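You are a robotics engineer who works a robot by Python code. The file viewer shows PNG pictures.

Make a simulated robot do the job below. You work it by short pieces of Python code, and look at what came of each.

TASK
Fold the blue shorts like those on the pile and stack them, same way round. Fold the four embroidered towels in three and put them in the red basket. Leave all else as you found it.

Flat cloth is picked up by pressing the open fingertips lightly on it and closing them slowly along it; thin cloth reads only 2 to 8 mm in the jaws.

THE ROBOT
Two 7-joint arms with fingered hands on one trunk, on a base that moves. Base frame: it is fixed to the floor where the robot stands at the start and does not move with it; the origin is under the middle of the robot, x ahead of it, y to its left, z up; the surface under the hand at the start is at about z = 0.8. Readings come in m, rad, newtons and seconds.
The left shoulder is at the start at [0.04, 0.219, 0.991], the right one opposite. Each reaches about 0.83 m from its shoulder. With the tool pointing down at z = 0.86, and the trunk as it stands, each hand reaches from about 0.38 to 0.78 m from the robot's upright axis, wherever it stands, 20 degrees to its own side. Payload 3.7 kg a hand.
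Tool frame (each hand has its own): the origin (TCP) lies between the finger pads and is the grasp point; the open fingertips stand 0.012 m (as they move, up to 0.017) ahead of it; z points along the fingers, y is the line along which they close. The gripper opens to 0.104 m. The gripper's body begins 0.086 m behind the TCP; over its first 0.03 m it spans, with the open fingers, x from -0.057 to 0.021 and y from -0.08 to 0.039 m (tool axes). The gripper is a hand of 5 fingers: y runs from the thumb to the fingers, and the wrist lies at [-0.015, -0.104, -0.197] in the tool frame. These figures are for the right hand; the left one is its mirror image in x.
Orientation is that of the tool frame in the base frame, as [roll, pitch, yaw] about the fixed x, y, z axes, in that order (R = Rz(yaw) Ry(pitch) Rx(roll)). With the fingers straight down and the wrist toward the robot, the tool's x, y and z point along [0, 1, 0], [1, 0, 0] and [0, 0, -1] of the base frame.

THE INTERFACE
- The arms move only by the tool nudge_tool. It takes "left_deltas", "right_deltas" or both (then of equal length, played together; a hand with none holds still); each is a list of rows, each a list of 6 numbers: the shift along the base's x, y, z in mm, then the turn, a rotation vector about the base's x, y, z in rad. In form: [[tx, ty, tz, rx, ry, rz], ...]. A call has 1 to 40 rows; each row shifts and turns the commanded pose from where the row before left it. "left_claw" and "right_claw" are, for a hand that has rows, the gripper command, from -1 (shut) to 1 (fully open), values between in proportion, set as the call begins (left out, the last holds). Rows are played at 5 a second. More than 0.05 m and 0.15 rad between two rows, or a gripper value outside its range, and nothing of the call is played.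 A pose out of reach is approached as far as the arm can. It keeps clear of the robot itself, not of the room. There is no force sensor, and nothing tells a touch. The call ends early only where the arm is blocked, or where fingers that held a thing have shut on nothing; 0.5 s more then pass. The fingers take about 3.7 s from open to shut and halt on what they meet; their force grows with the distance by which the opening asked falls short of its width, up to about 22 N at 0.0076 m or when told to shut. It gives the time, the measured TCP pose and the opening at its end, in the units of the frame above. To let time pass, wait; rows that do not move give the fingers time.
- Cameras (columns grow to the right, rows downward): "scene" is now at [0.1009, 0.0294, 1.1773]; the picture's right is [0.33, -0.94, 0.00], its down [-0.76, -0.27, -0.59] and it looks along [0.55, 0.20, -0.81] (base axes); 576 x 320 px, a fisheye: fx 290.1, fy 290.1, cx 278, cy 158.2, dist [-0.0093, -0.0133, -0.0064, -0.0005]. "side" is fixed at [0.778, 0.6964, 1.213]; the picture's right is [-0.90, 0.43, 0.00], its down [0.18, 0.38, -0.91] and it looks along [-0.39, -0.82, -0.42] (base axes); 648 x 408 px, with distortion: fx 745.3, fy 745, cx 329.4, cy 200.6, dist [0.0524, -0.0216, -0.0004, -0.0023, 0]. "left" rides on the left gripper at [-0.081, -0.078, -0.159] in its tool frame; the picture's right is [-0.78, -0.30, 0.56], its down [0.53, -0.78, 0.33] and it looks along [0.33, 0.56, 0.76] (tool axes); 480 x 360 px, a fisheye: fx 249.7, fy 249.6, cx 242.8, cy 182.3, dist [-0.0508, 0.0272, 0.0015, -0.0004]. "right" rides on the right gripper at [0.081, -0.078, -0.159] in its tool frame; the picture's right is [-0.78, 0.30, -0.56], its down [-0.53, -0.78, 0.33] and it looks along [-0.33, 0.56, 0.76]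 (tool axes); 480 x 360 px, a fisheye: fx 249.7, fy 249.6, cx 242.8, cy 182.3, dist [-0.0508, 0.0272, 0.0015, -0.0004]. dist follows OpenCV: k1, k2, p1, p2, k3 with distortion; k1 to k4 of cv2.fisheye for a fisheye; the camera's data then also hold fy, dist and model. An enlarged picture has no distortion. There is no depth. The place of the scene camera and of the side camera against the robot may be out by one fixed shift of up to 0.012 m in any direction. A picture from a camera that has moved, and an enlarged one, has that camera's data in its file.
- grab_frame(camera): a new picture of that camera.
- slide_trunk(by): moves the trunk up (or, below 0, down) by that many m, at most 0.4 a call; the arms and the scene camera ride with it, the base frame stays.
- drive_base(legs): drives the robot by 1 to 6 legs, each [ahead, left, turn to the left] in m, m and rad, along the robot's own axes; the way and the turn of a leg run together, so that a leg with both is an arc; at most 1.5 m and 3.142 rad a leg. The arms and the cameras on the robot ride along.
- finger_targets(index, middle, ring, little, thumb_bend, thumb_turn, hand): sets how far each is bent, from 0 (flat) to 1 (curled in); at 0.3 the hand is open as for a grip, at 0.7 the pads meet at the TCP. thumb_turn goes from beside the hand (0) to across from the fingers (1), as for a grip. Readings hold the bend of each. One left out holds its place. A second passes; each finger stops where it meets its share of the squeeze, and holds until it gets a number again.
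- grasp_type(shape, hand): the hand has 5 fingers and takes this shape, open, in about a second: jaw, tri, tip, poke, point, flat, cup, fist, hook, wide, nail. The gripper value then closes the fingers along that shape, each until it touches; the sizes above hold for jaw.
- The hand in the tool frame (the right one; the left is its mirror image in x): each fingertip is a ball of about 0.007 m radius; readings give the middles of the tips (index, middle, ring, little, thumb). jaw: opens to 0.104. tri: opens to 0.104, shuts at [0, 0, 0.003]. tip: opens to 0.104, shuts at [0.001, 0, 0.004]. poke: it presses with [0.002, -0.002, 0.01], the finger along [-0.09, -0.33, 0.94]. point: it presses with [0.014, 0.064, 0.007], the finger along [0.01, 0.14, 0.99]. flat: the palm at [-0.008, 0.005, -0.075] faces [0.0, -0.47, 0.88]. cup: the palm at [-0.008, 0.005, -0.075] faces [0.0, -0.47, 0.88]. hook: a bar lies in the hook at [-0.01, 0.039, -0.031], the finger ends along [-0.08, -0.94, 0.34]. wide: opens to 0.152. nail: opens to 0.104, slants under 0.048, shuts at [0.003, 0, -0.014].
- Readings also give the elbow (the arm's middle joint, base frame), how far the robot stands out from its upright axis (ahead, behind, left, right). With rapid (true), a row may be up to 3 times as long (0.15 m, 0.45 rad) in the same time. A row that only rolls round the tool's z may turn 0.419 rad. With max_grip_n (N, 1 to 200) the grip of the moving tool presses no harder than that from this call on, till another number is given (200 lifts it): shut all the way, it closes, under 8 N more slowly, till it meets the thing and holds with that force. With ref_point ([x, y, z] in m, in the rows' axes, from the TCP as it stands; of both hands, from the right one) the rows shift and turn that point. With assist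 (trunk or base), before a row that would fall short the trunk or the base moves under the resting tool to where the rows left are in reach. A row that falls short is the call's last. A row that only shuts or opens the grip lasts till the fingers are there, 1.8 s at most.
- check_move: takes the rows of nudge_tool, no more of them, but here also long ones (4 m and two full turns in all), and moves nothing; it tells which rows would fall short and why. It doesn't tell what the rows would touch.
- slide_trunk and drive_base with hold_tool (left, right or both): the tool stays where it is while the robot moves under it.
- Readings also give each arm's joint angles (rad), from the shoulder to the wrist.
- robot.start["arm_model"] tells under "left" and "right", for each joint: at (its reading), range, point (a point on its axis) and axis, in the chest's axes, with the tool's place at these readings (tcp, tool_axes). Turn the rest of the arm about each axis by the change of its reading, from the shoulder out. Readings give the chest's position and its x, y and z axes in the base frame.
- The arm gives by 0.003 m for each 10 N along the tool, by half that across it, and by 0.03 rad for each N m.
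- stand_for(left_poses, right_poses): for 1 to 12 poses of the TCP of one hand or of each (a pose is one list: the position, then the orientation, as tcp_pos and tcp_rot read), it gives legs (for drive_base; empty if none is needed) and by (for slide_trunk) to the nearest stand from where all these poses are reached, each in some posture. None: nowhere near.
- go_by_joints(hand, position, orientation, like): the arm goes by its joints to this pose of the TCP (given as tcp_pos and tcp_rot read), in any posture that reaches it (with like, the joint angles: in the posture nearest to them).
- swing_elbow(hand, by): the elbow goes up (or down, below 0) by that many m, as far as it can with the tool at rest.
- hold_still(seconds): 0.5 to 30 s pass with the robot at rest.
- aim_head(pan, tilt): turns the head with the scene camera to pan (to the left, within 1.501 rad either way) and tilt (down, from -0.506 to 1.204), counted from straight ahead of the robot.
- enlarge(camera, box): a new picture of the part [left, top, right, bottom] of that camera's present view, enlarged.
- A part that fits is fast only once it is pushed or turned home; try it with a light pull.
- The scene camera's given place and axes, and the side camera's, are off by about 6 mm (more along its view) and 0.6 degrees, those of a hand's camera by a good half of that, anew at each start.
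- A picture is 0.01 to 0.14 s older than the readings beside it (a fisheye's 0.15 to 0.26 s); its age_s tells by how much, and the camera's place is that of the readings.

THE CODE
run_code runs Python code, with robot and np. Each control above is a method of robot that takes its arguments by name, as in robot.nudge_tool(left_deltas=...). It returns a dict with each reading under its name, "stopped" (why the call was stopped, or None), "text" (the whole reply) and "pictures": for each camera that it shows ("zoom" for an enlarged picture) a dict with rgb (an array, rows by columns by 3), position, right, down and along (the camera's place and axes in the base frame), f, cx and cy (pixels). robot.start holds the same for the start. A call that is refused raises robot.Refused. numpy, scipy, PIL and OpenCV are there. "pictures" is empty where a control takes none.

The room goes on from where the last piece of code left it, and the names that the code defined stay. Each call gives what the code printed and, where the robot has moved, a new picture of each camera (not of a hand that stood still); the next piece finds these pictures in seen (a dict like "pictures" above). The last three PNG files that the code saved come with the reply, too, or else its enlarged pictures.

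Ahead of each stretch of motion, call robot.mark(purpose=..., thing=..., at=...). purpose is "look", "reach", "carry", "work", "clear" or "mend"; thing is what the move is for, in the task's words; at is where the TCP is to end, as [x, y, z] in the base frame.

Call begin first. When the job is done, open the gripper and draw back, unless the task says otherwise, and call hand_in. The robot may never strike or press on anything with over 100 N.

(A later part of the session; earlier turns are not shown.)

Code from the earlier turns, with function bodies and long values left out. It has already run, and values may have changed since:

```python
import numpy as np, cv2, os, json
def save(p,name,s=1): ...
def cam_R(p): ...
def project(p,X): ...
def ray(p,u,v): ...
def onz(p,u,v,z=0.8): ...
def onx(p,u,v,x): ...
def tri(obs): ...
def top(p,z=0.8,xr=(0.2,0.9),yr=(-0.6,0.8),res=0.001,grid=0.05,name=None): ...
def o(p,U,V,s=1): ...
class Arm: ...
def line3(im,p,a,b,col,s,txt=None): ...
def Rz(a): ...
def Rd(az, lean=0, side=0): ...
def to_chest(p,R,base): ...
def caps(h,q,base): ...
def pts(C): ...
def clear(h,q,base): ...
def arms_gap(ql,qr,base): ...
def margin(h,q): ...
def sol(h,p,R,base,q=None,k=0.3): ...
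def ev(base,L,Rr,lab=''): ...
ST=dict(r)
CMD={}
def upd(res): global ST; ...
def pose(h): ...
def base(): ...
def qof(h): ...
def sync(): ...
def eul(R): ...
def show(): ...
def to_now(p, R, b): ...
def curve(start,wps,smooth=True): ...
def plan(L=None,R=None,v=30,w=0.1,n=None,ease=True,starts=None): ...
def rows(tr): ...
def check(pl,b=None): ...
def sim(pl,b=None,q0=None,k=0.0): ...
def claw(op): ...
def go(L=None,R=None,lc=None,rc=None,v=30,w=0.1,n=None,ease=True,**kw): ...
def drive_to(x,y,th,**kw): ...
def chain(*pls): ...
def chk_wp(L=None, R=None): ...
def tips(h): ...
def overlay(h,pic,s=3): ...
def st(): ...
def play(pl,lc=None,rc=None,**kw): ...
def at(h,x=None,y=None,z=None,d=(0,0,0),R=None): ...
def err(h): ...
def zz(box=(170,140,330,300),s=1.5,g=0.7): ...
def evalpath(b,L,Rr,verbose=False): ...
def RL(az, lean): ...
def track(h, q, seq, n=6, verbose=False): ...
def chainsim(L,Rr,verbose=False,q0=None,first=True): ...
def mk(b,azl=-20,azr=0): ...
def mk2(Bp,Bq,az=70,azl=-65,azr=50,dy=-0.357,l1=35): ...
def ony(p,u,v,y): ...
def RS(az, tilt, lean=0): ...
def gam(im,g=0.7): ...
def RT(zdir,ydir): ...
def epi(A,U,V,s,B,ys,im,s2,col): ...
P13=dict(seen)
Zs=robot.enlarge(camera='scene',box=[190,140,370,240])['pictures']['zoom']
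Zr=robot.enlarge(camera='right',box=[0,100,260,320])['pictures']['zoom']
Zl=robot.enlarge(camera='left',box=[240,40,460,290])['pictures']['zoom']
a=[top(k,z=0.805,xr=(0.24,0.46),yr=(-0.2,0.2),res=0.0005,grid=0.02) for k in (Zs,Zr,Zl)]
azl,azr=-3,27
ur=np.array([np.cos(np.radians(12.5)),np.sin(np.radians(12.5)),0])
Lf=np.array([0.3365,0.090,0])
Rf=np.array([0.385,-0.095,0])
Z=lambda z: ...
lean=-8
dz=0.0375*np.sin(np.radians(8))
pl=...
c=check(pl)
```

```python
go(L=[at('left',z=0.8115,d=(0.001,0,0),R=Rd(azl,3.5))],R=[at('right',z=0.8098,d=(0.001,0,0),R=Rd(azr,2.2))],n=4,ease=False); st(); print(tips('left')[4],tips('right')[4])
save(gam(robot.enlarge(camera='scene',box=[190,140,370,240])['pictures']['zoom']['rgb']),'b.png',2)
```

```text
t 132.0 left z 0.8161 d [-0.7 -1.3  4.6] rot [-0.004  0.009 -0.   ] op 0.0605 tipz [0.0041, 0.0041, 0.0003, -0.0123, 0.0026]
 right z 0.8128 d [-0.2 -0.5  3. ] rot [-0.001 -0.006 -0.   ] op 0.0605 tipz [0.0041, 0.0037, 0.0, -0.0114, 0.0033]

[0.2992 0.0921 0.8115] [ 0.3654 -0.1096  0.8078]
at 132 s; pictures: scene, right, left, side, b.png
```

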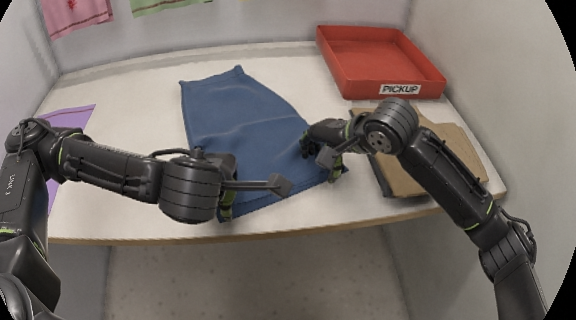

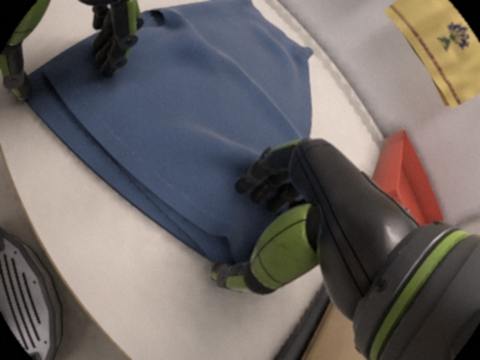

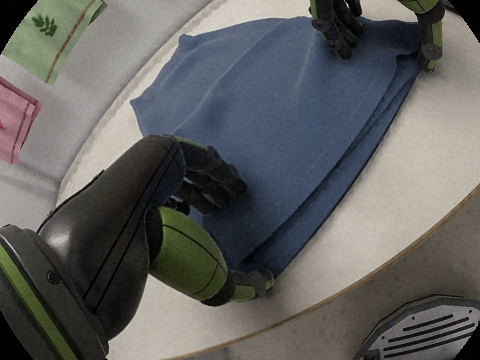

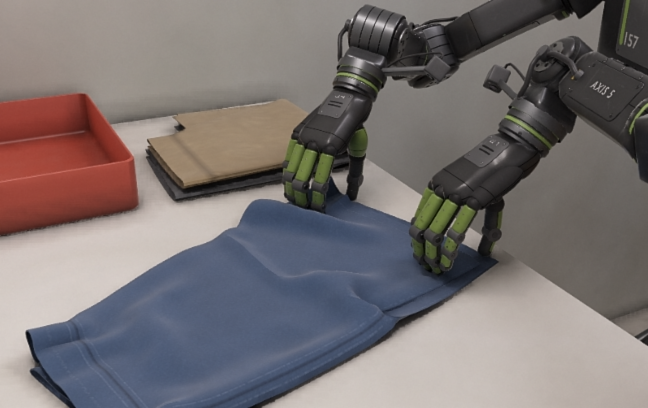

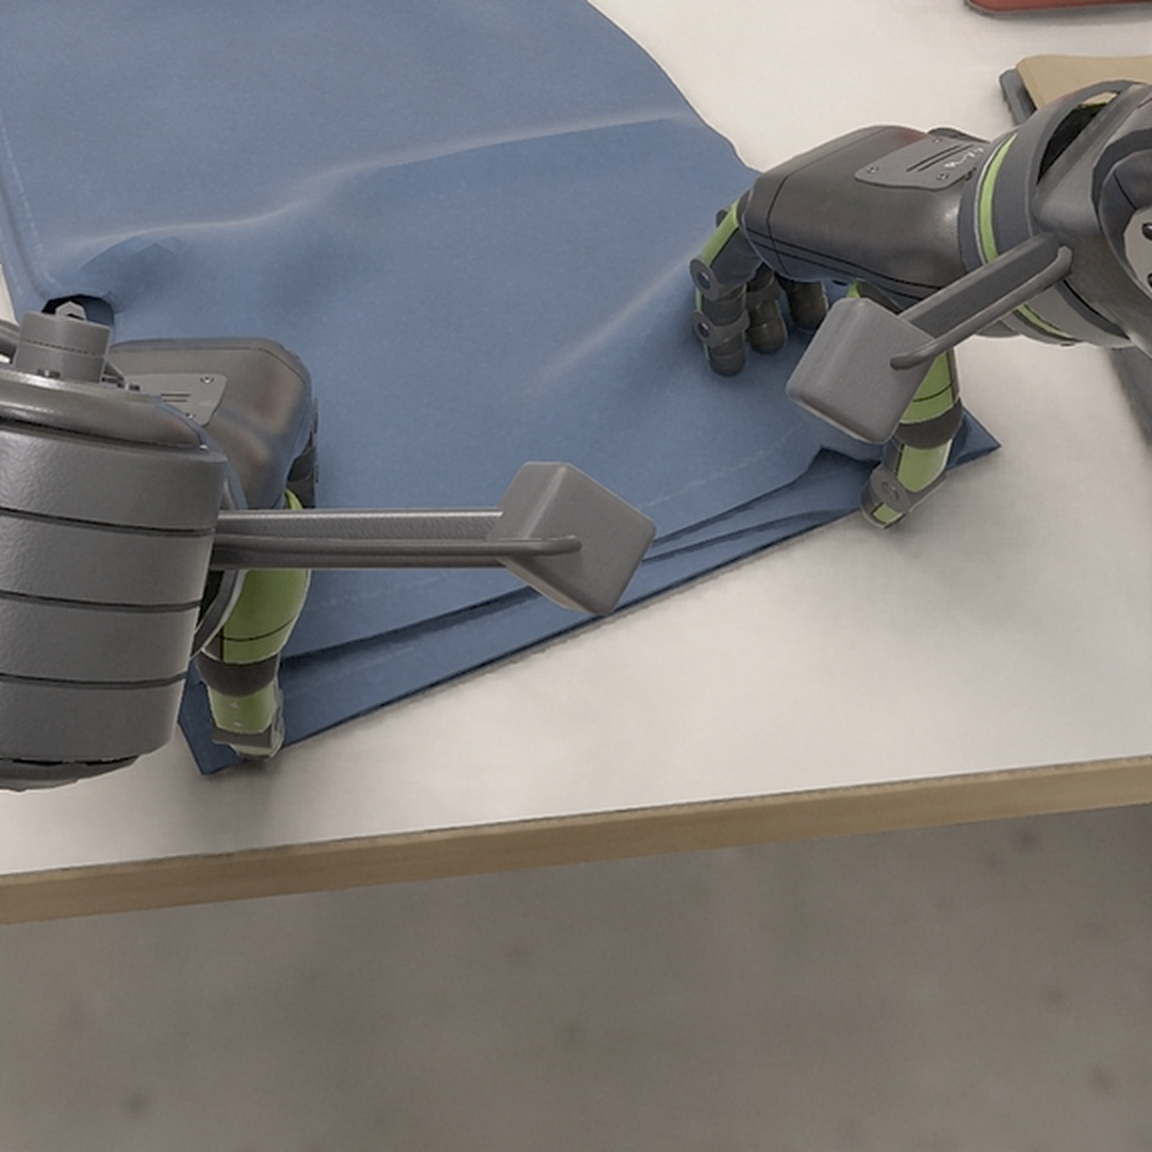

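```python
ar=np.array([np.cos(np.radians(azr)),np.sin(np.radians(azr)),0])
go(L=[at('left',z=0.8118,d=(0.016,0,0))],R=[at('right',z=0.8090,d=0.022*ar,R=Rd(azr,3.5))],n=12,lc=0,rc=0,ease=False); st(); print(ST['left_fingertips'],ST['right_fingertips'])
zz()
save(gam(robot.enlarge(camera='scene',box=[190,140,370,240])['pictures']['zoom']['rgb']),'b.png',2)
```

```text
t 134.9 left z 0.8163 d [-0.4 -1.   4.5] rot [-0.002  0.004 -0.002] op 0.0178 tipz [0.0038, 0.0042, -0.0004, -0.0117, 0.0023]
 right z 0.8139 d [0.2 0.5 4.9] rot [ 0.004 -0.008  0.005] op 0.0 tipz [0.0061, 0.0045, 0.001, -0.0119, 0.0046]

[[-0.0062, 0.0003, 0.0038], [0.0117, 0.0036, 0.0042], [0.0283, 0.0, -0.0004], [0.042, 0.0017, -0.0117], [-0.0001, -0.0434, 0.0023]] [[0.0057, 0.0053, 0.0061], [-0.0107, 0.0054, 0.0045], [-0.0291, -0.0002, 0.001], [-0.0427, 0.002, -0.0119], [0.0013, -0.0152, 0.0046]]
at 135 s; pictures: scene, right, left, side, a.png, b.png
```

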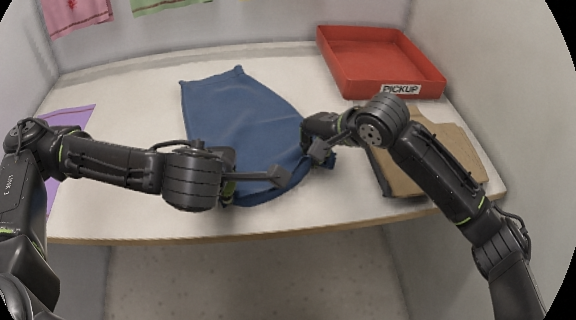

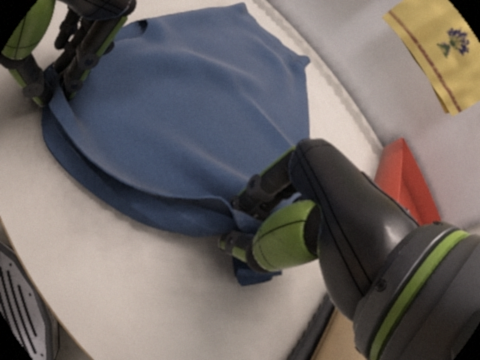

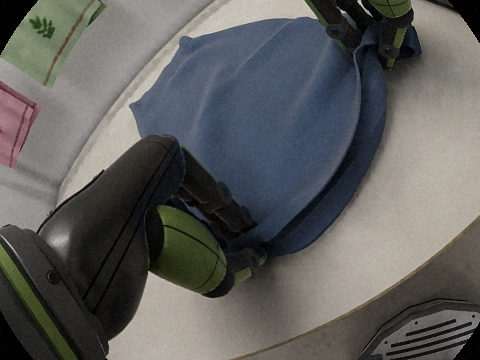

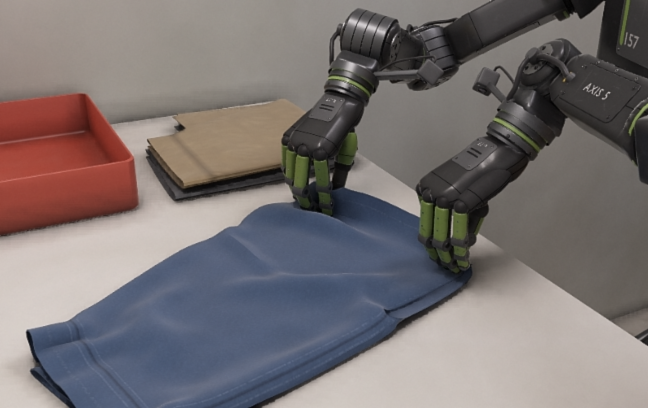

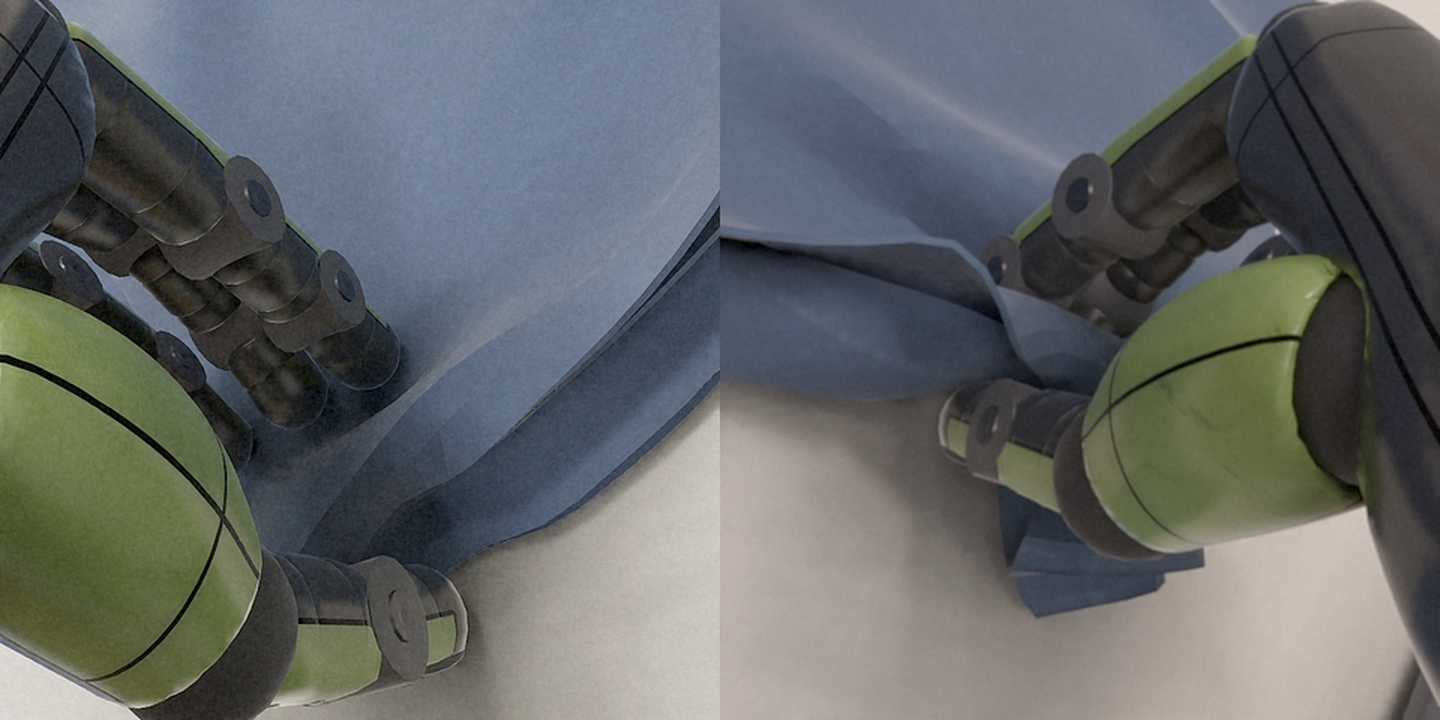

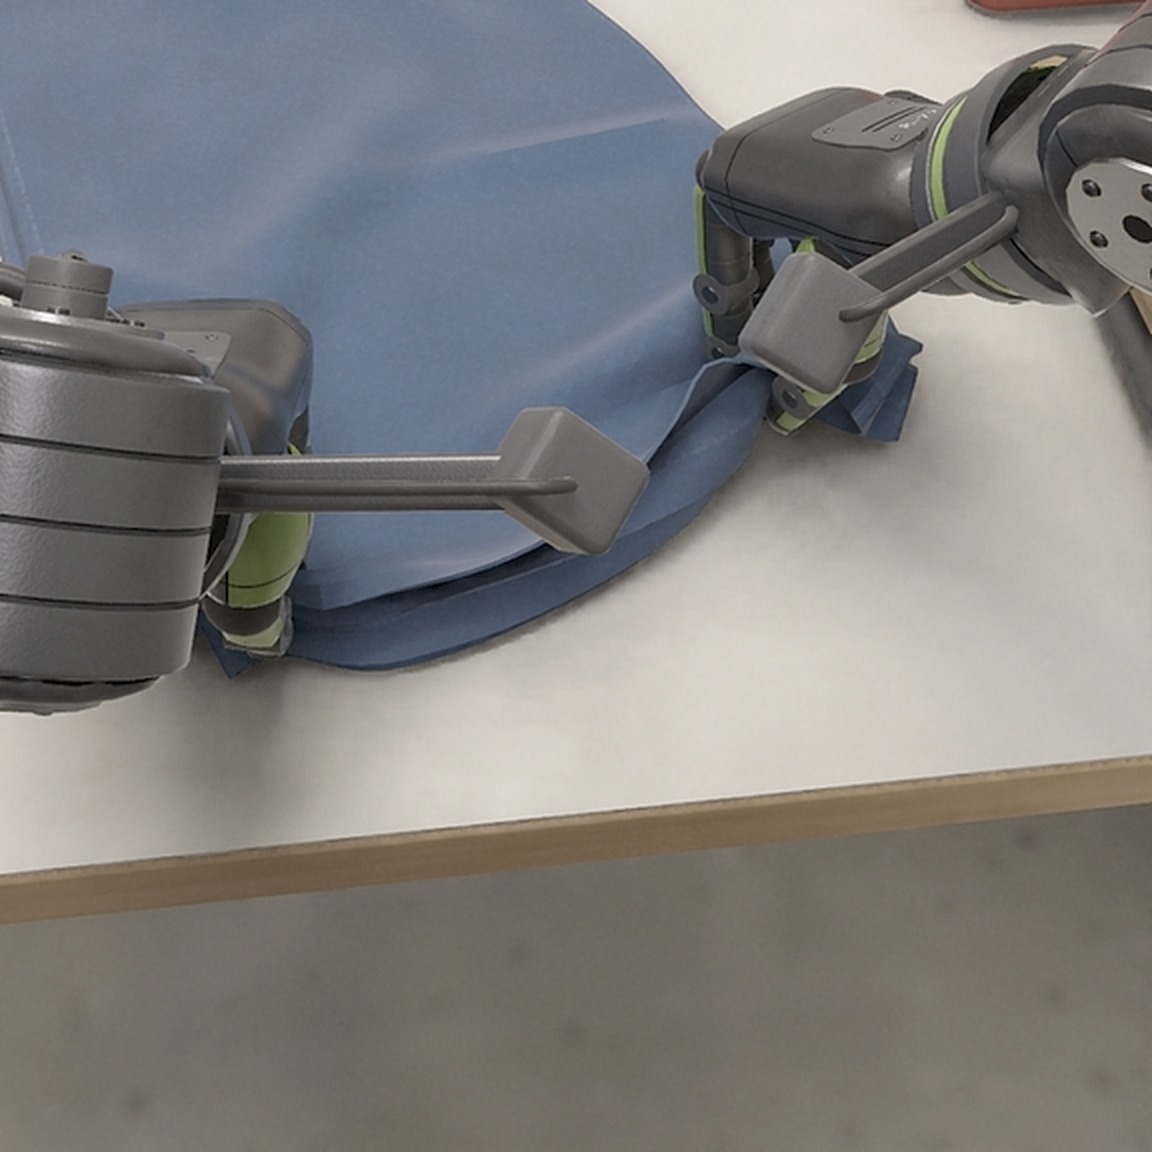

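```python
go(L=[at('left',z=0.8148,d=(0.002,0,0))],R=[at('right',z=0.8115)],n=6,ease=False); st(); print(ST['left_fingertips'],ST['right_fingertips'])
zz()
```

```text
t 136.8 left z 0.8166 d [-1.8 -0.3  1.8] rot [ 0.002  0.001 -0.001] op 0.0003 tipz [0.0019, 0.0039, -0.0004, -0.0117, 0.0026]
 right z 0.8140 d [-1.1  1.4  2.5] rot [ 0.007 -0.005  0.005] op 0.0 tipz [0.0052, 0.0045, 0.001, -0.0119, 0.0041]

[[-0.0056, -0.0015, 0.0019], [0.0088, -0.0005, 0.0039], [0.0283, 0.0, -0.0004], [0.042, 0.0017, -0.0117], [-0.001, -0.0193, 0.0026]] [[0.0078, 0.0049, 0.0052], [-0.0107, 0.0054, 0.0045], [-0.0291, -0.0002, 0.001], [-0.0427, 0.002, -0.0119], [0.001, -0.0132, 0.0041]]
at 137 s; pictures: scene, side, a.png
```

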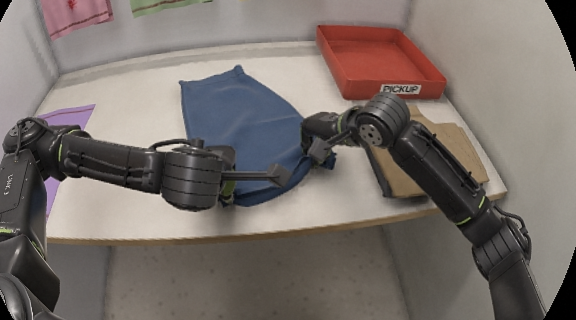

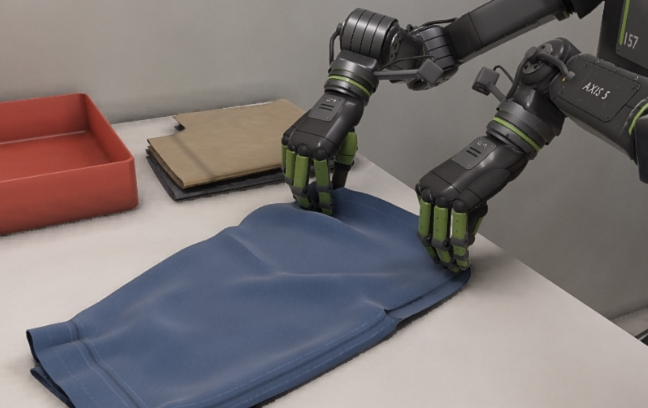

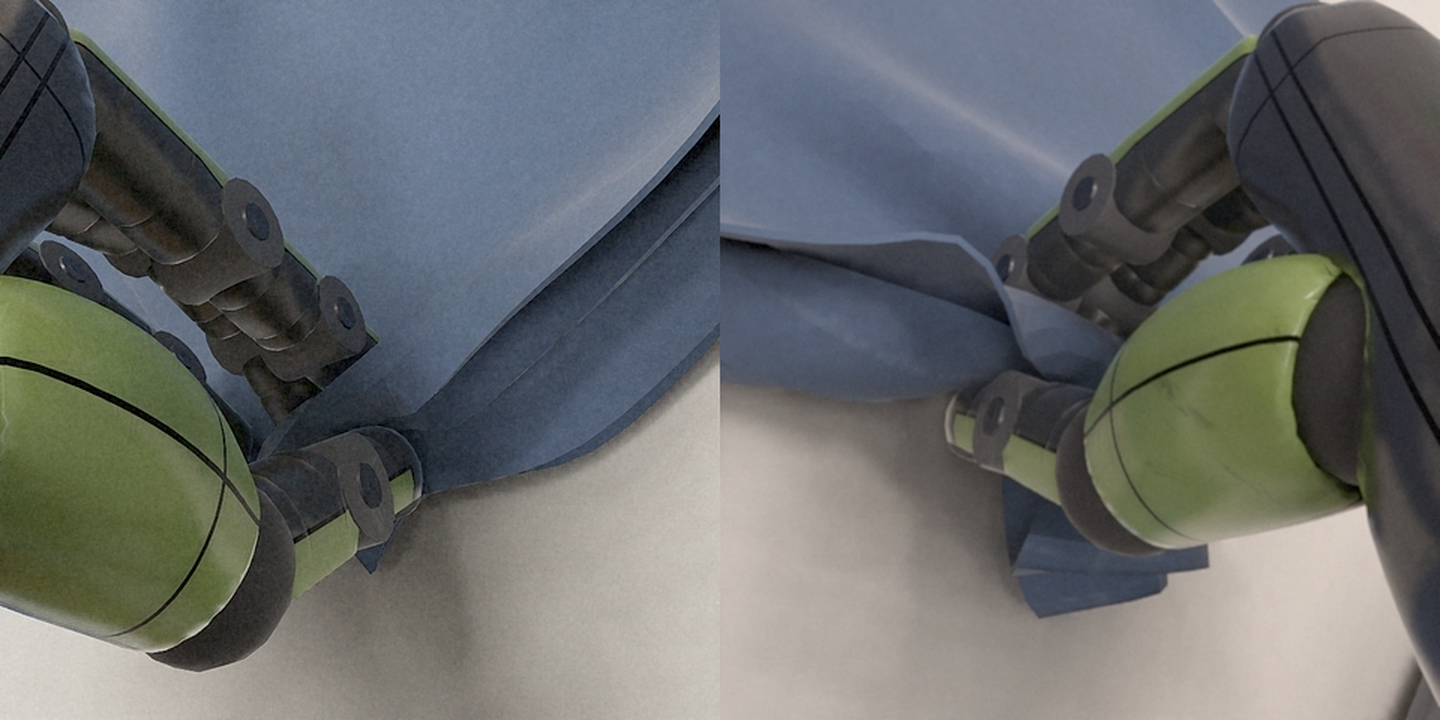

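```python
robot.mark(purpose='work',thing='blue shorts',at=[0.42,0.1,1.3])
print(CMD['left'][0],CMD['right'][0])
pl=plan(L=[at('left',z=0.835,d=(0.002,-0.003,0)),([0.385,0.088,0.91],Rd(-9,5))],R=[at('right',z=0.835,d=(-0.001,0.003,0)),([0.425,-0.082,0.91],Rd(22,5))],v=18)
c=check(pl); print(c); sim(pl)
if 'every row' in c:
    play(pl); st()
    save(gam(robot.enlarge(camera='side',box=[250,120,520,360])['pictures']['zoom']['rgb']),'a.png',1.5)
    save(gam(robot.enlarge(camera='scene',box=[190,120,370,240])['pictures']['zoom']['rgb']),'b.png',2)
```

```text
[0.3555 0.09   0.8148] [ 0.4193 -0.082   0.8115]
every row is in reach
 sim left maxerr 0.000 minclr(wall,tab,chest) [0.377 0.077 0.069] margin 0.14 qend [ 1.54  0.9  -1.44  2.33  0.89 -1.64  1.51]
 sim right maxerr 0.000 minclr(wall,tab,chest) [0.173 0.074 0.141] margin 0.58 qend [ 1.15  0.3  -0.94  1.71  0.87 -1.42  0.43]
 gap 0.014
t 139.0 left z 0.9093 d [ 0.6 -0.2 -0.7] rot [0.002 0.001 0.003] op 0.0 tipz [0.0034, 0.0039, -0.0004, -0.0117, 0.0019]
 right z 0.9086 d [ 0.5  0.2 -1.4] rot [-0.003  0.006  0.003] op 0.0 tipz [0.0052, 0.0045, 0.0014, -0.0119, 0.0036]
at 139 s; pictures: scene, right, left, side, a.png, b.png
```

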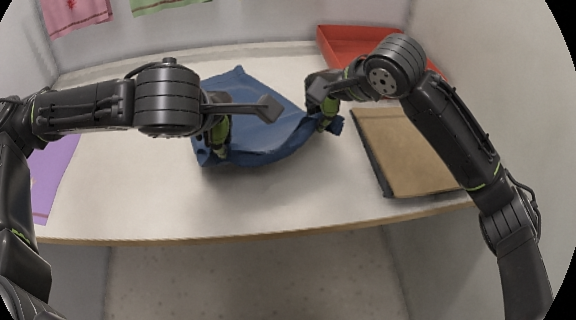

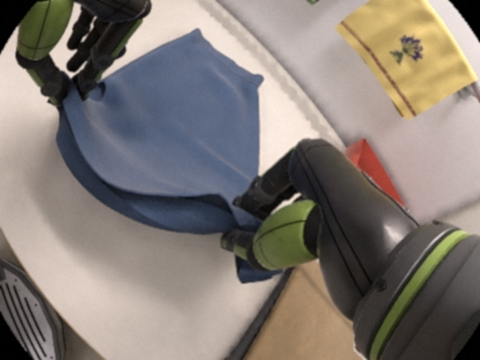

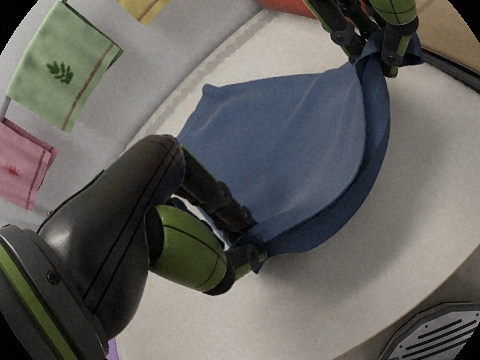

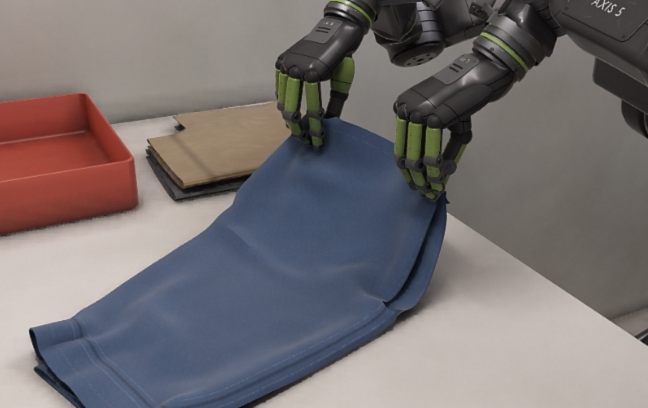

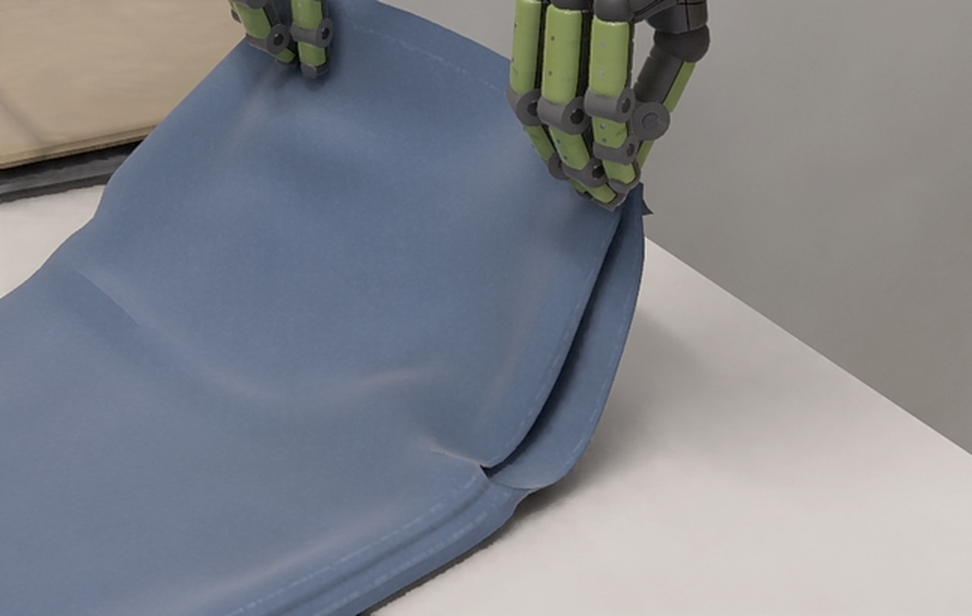

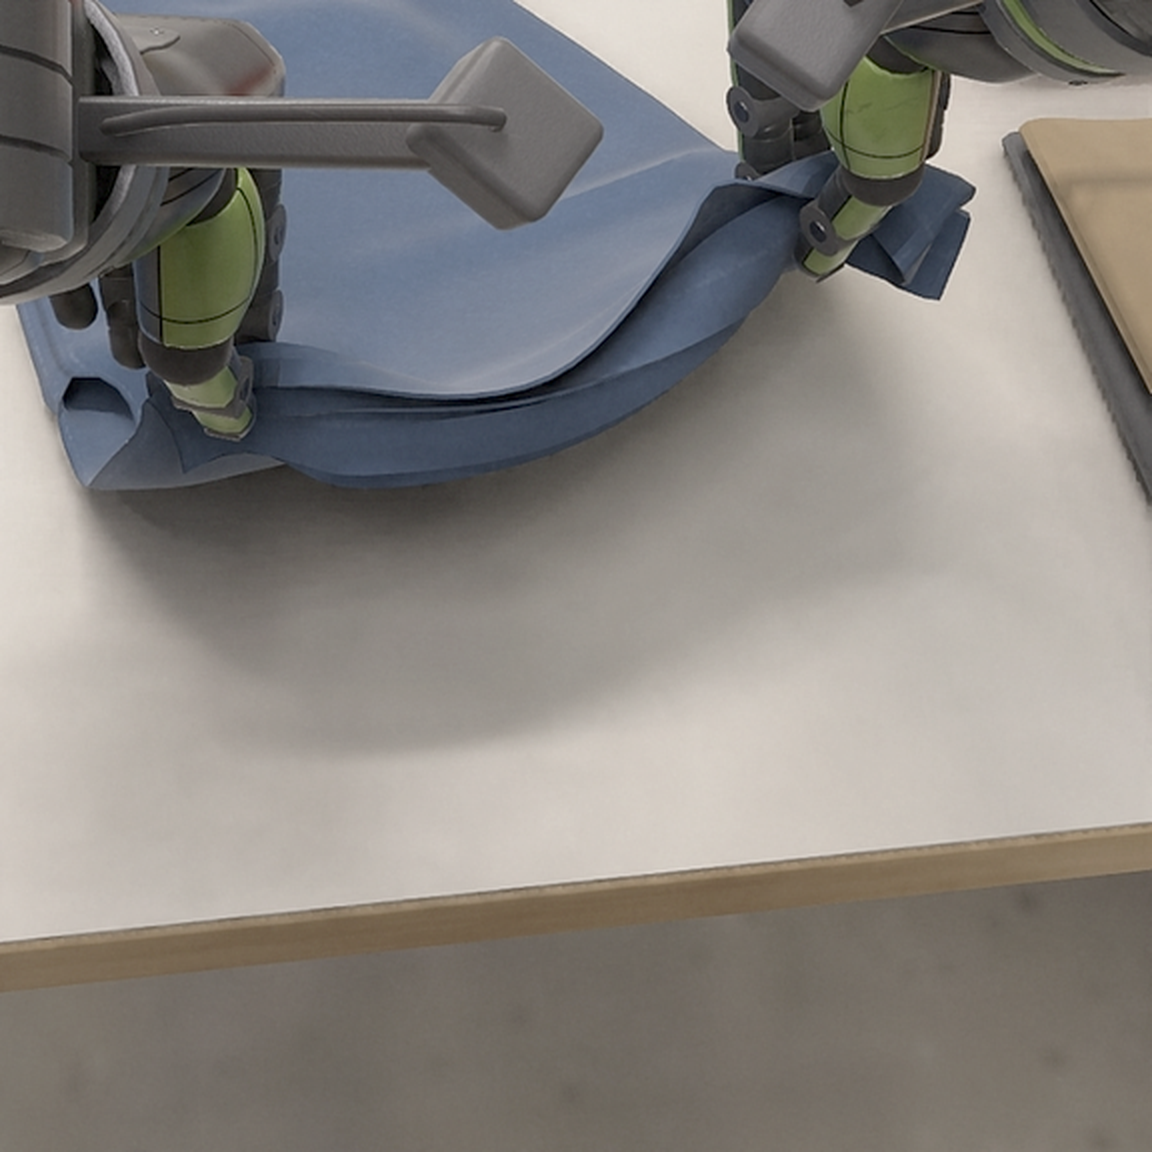

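```python
b=base()
def hands(x,z,lean,yc=0.01,sp=0.185,azl=-20,azr=14,dzr=-0.008):
    return ([x,yc+sp/2,z],RL(azl,lean)),([x,yc-sp/2,z+dzr],RL(azr,lean))
def seq(W,**kw):
    H=[hands(*w,**kw) for w in W]; return [h[0] for h in H],[h[1] for h in H]
for W in ([(0.45,1.03,15),(0.45,1.16,30),(0.40,1.26,40),(0.35,1.26,40),(0.48,1.11,35),(0.60,0.98,30),(0.53,0.93,20),(0.45,0.84,10)],
          [(0.46,1.03,15),(0.47,1.16,30),(0.44,1.26,45),(0.42,1.26,45),(0.55,1.11,35),(0.67,0.98,35),(0.60,0.93,20),(0.52,0.84,10)]):
    L,Rr=seq(W); L=[(*l,b) for l in L]; Rr=[(*l,b) for l in Rr]
    print(chainsim(L,Rr,verbose=True)[0]); print(chk_wp(L,Rr))
```

```text
l [0.45 0.1  1.03] [ 1.74  0.97 -1.32  2.15  1.03 -1.51  1.06] e 0.000 [0.358 0.189 0.1  ] m 0.20
   l [0.45 0.1  1.16] [ 1.95  0.9  -1.23  2.1   1.01 -1.61  0.96] e 0.000 [0.36  0.247 0.132] m 0.37
   l [0.4  0.1  1.26] [ 2.16  0.81 -1.15  2.08  1.05 -1.75  0.92] e 0.000 [0.374 0.281 0.135] m 0.25
   l [0.35 0.1  1.26] [ 2.23  0.78 -1.1   2.17  1.15 -1.88  1.02] e 0.000 [0.388 0.333 0.126] m 0.13
   l [0.48 0.1  1.11] [ 1.82  0.96 -1.32  2.17  0.77 -1.48  1.02] e 0.000 [0.359 0.253 0.101] m 0.19
   l [0.6  0.1  0.98] [ 1.56  0.91 -1.45  1.8   0.57 -1.07  1.  ] e 0.000 [0.344 0.214 0.149] m 0.38
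   l [0.53 0.1  0.93] [ 1.51  0.97 -1.47  1.99  0.67 -1.2   1.08] e 0.000 [0.353 0.177 0.205] m 0.52
   l [0.45 0.1  0.84] [ 1.37  1.01 -1.54  2.17  0.62 -1.25  1.25] e 0.000 [0.349 0.098 0.151] m 0.35
   r [ 0.45 -0.08  1.02] [ 1.34  0.24 -0.89  1.71  0.77 -1.53  0.57] e 0.000 [0.178 0.179 0.147] m 0.48
   r [ 0.45 -0.08  1.15] [ 1.52  0.22 -0.8   1.72  0.72 -1.52  0.56] e 0.000 [0.188 0.225 0.148] m 0.48
   r [ 0.4  -0.08  1.25] [ 1.68  0.23 -0.71  1.81  0.74 -1.6   0.58] e 0.000 [0.187 0.318 0.148] m 0.41
   r [ 0.35 -0.08  1.25] [ 1.7   0.26 -0.67  1.96  0.8  -1.73  0.66] e 0.000 [0.179 0.469 0.137] m 0.27
   r [ 0.48 -0.08  1.1 ] [ 1.38  0.25 -0.87  1.76  0.56 -1.34  0.57] e 0.000 [0.176 0.255 0.138] m 0.33
   r [ 0.6  -0.08  0.97] [ 1.28  0.08 -0.98  1.19  0.52 -0.91  0.42] e 0.000 [0.189 0.158 0.121] m 0.48
   r [ 0.53 -0.08  0.92] [ 1.19  0.19 -1.    1.46  0.57 -1.14  0.49] e 0.000 [0.208 0.146 0.123] m 0.50
   r [ 0.45 -0.08  0.83] [ 1.01  0.3  -1.06  1.69  0.56 -1.26  0.59] e 0.000 [0.184 0.089 0.131] m 0.61
[0.    0.344 0.098 0.1   0.13  0.    0.176 0.089 0.121 0.275 0.022]
every row is in reach
   l [0.46 0.1  1.03] [ 1.74  0.96 -1.32  2.11  1.03 -1.49  1.03] e 0.000 [0.359 0.189 0.102] m 0.21
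   l [0.47 0.1  1.16] [ 1.94  0.9  -1.24  2.04  0.99 -1.57  0.92] e 0.000 [0.361 0.246 0.145] m 0.41
   l [0.44 0.1  1.26] [ 2.1   0.85 -1.19  2.06  0.9  -1.63  0.88] e 0.000 [0.375 0.278 0.147] m 0.38
   l [0.42 0.1  1.26] [ 2.13  0.84 -1.18  2.1   0.93 -1.68  0.91] e 0.000 [0.382 0.3   0.136] m 0.33
   l [0.55 0.1  1.11] [ 1.78  0.92 -1.34  1.93  0.74 -1.31  0.91] e 0.000 [0.369 0.248 0.136] m 0.38
   l [0.67 0.1  0.98] [ 1.52  0.82 -1.45  1.53  0.48 -0.88  0.95] e 0.000 [0.279 0.204 0.217] m 0.63
   l [0.6  0.1  0.93] [ 1.51  0.88 -1.46  1.7   0.73 -1.05  0.93] e 0.000 [0.289 0.177 0.229] m 0.82
   l [0.52 0.1  0.84] [ 1.38  0.94 -1.51  1.9   0.7  -1.11  1.09] e 0.000 [0.342 0.098 0.22 ] m 0.62
   r [ 0.46 -0.08  1.02] [ 1.35  0.22 -0.89  1.67  0.76 -1.51  0.55] e 0.000 [0.178 0.18  0.145] m 0.50
   r [ 0.47 -0.08  1.15] [ 1.53  0.2  -0.81  1.64  0.72 -1.47  0.52] e 0.000 [0.193 0.226 0.145] m 0.50
   r [ 0.44 -0.08  1.25] [ 1.63  0.22 -0.75  1.74  0.64 -1.44  0.55] e 0.000 [0.191 0.287 0.146] m 0.54
   r [ 0.42 -0.08  1.25] [ 1.64  0.24 -0.74  1.81  0.65 -1.5   0.57] e 0.000 [0.185 0.411 0.148] m 0.51
   r [ 0.55 -0.08  1.1 ] [ 1.43  0.14 -0.89  1.43  0.57 -1.15  0.46] e 0.000 [0.187 0.215 0.136] m 0.54
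   r [ 0.67 -0.08  0.97] [ 1.37 -0.11 -0.97  0.7   0.57 -0.59  0.25] e 0.000 [0.221 0.158 0.101] m 0.29
   r [ 0.6  -0.08  0.92] [ 1.28  0.02 -0.99  1.03  0.64 -0.96  0.32] e 0.000 [0.255 0.147 0.103] m 0.32
   r [ 0.52 -0.08  0.83] [ 1.1   0.16 -1.04  1.34  0.62 -1.12  0.44] e 0.000 [0.22  0.089 0.114] m 0.45
[0.    0.279 0.098 0.102 0.21  0.    0.178 0.089 0.101 0.294 0.022]
every row is in reach
at 139 s; pictures: scene, side
```

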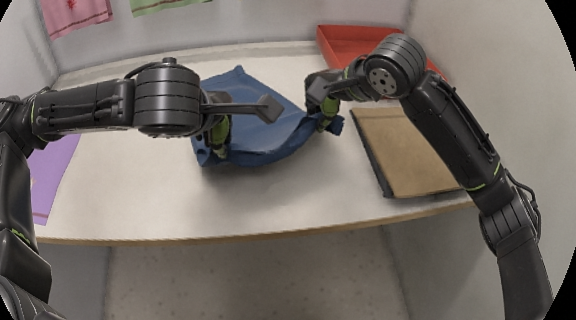

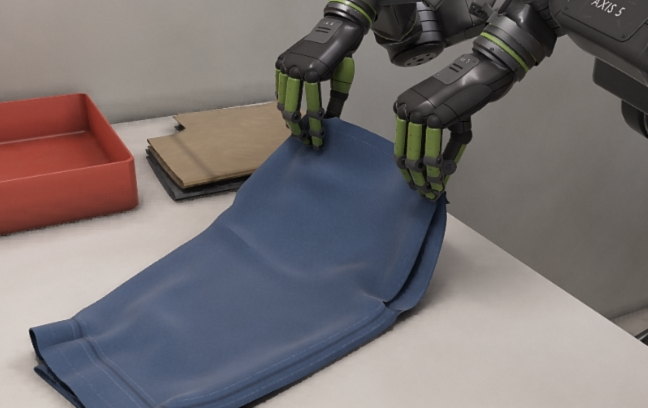

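```python
L,Rr=seq([(0.45,1.03,15),(0.45,1.16,28),(0.40,1.255,36),(0.35,1.265,38)],sp=0.183,yc=0.02)
L[0]=([0.435,0.10,1.03],RL(-15,15)); Rr[0]=([0.455,-0.078,1.022],RL(18,15))
pl=plan(L=L,R=Rr,v=24); c=check(pl); print(c)
if 'every row' in c:
    play(pl); st()
```

```text
every row is in reach
t 144.0 left z 1.2636 d [ 0.4 -0.3 -1.4] rot [0.001 0.004 0.001] op 0.0 tipz [0.0035, 0.0039, -0.0004, -0.0117, 0.0019]
 right z 1.2560 d [ 1.3 -0.8 -1. ] rot [0.001 0.004 0.002] op 0.0 tipz [0.0048, 0.0053, 0.0014, -0.0119, 0.0028]
at 144 s; pictures: scene, right, left, side
```

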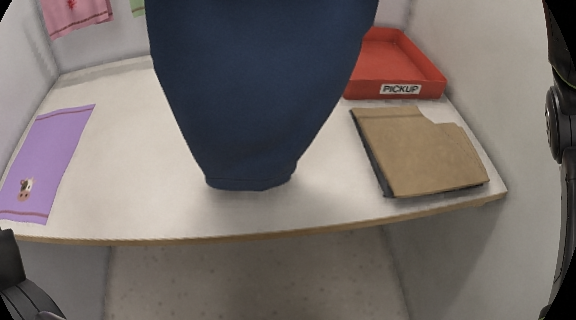

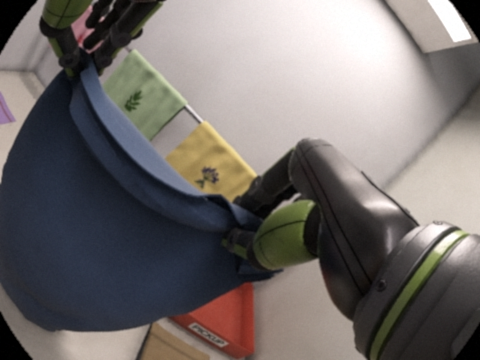

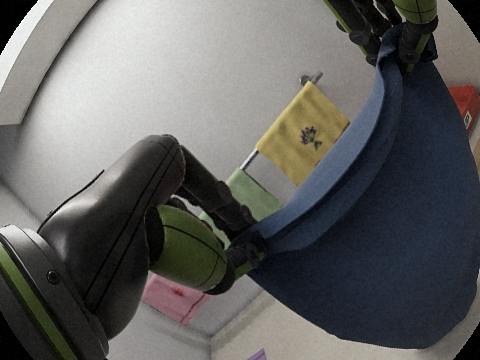

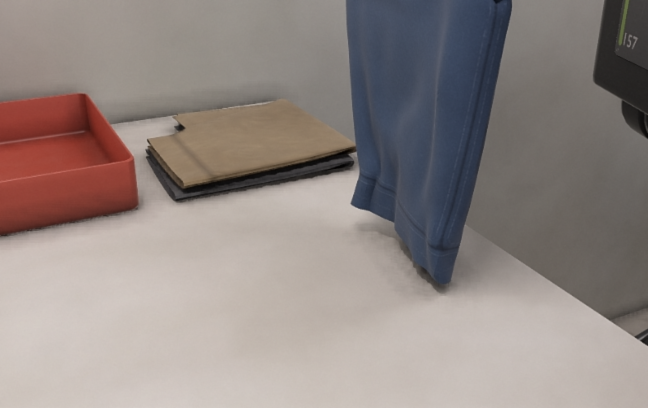

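```python
Zd=robot.enlarge(camera='side',box=[330,160,500,300])['pictures']['zoom']; save(gam(Zd['rgb']),'a.png',1.5)
Zs=robot.enlarge(camera='scene',box=[190,130,320,210])['pictures']['zoom']; save(gam(Zs['rgb'],0.5),'b.png',1.5)
print(tri([o(seen['side'],447,285),o(seen['scene'],207,184)]),tri([o(seen['side'],352,203),o(seen['scene'],295,172)]))
```

```text
(array([0.3777, 0.1442, 0.8051]), [0.0009, 0.0009]) (array([ 0.3887, -0.0389,  0.819 ]), [0.0092, 0.0092])
at 147 s; pictures: a.png, b.png
```

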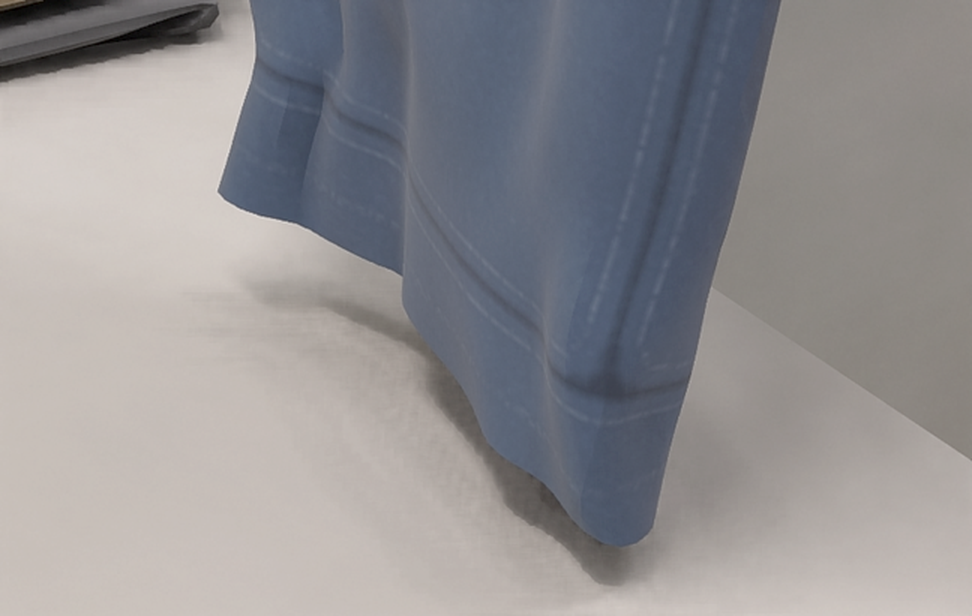

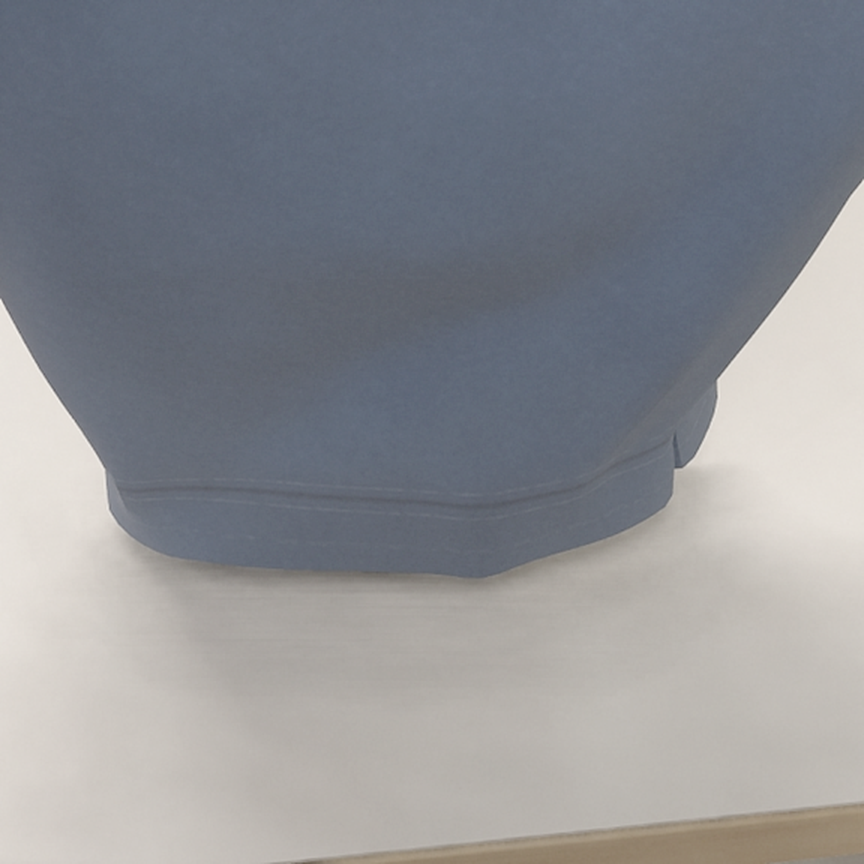

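```python
L,Rr=seq([(0.39,1.245,38),(0.46,1.175,35),(0.55,1.085,32),(0.635,1.005,30)],sp=0.185,yc=0.02,dzr=-0.012)
pl=plan(L=L,R=Rr,v=18); c=check(pl); print(c)
if 'every row' in c:
    play(pl); st()
    save(gam(top(robot.grab_frame(camera='scene')['pictures']['scene'],z=0.808,xr=(0.22,0.8),yr=(-0.3,0.35),res=0.0008)),'b.png')
```

```text
every row is in reach
t 152.8 left z 1.0052 d [ 0.6 -0.1  0.2] rot [ 0.001 -0.004 -0.001] op 0.0 tipz [0.0035, 0.0039, -0.0004, -0.0117, 0.0019]
 right z 0.9917 d [ 0.8 -0.2 -1.3] rot [-0.004 -0.006  0.001] op 0.0 tipz [0.0048, 0.0053, 0.0014, -0.0119, 0.0028]
at 153 s; pictures: scene, right, left, side, b.png
```

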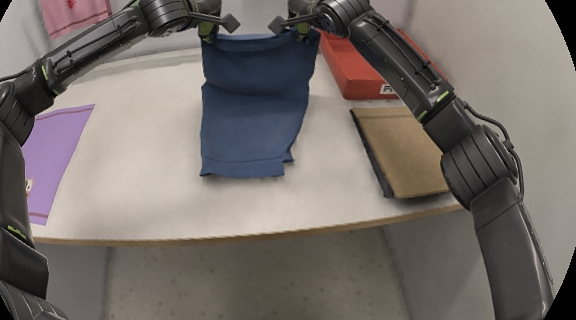

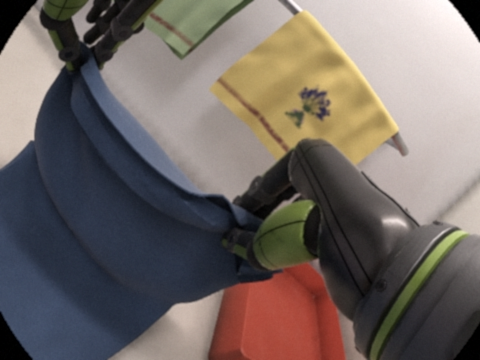

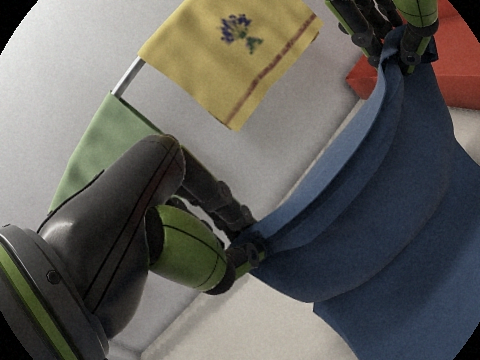

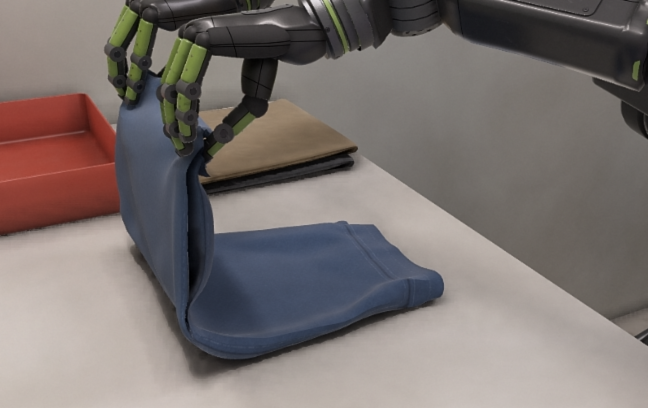

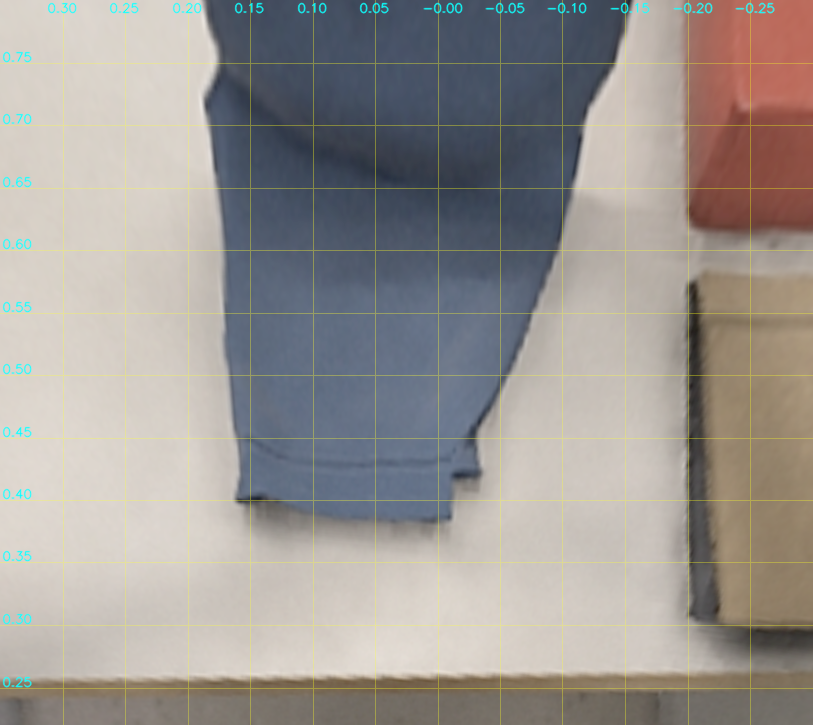

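```python
Zd=robot.enlarge(camera='side',box=[310,200,460,320])['pictures']['zoom']; save(gam(Zd['rgb']),'a.png',1.5)
Zs=robot.enlarge(camera='scene',box=[240,130,320,190])['pictures']['zoom']; save(gam(Zs['rgb'],0.6),'b.png',1.5)
```

```text
at 153 s; pictures: a.png, b.png
```

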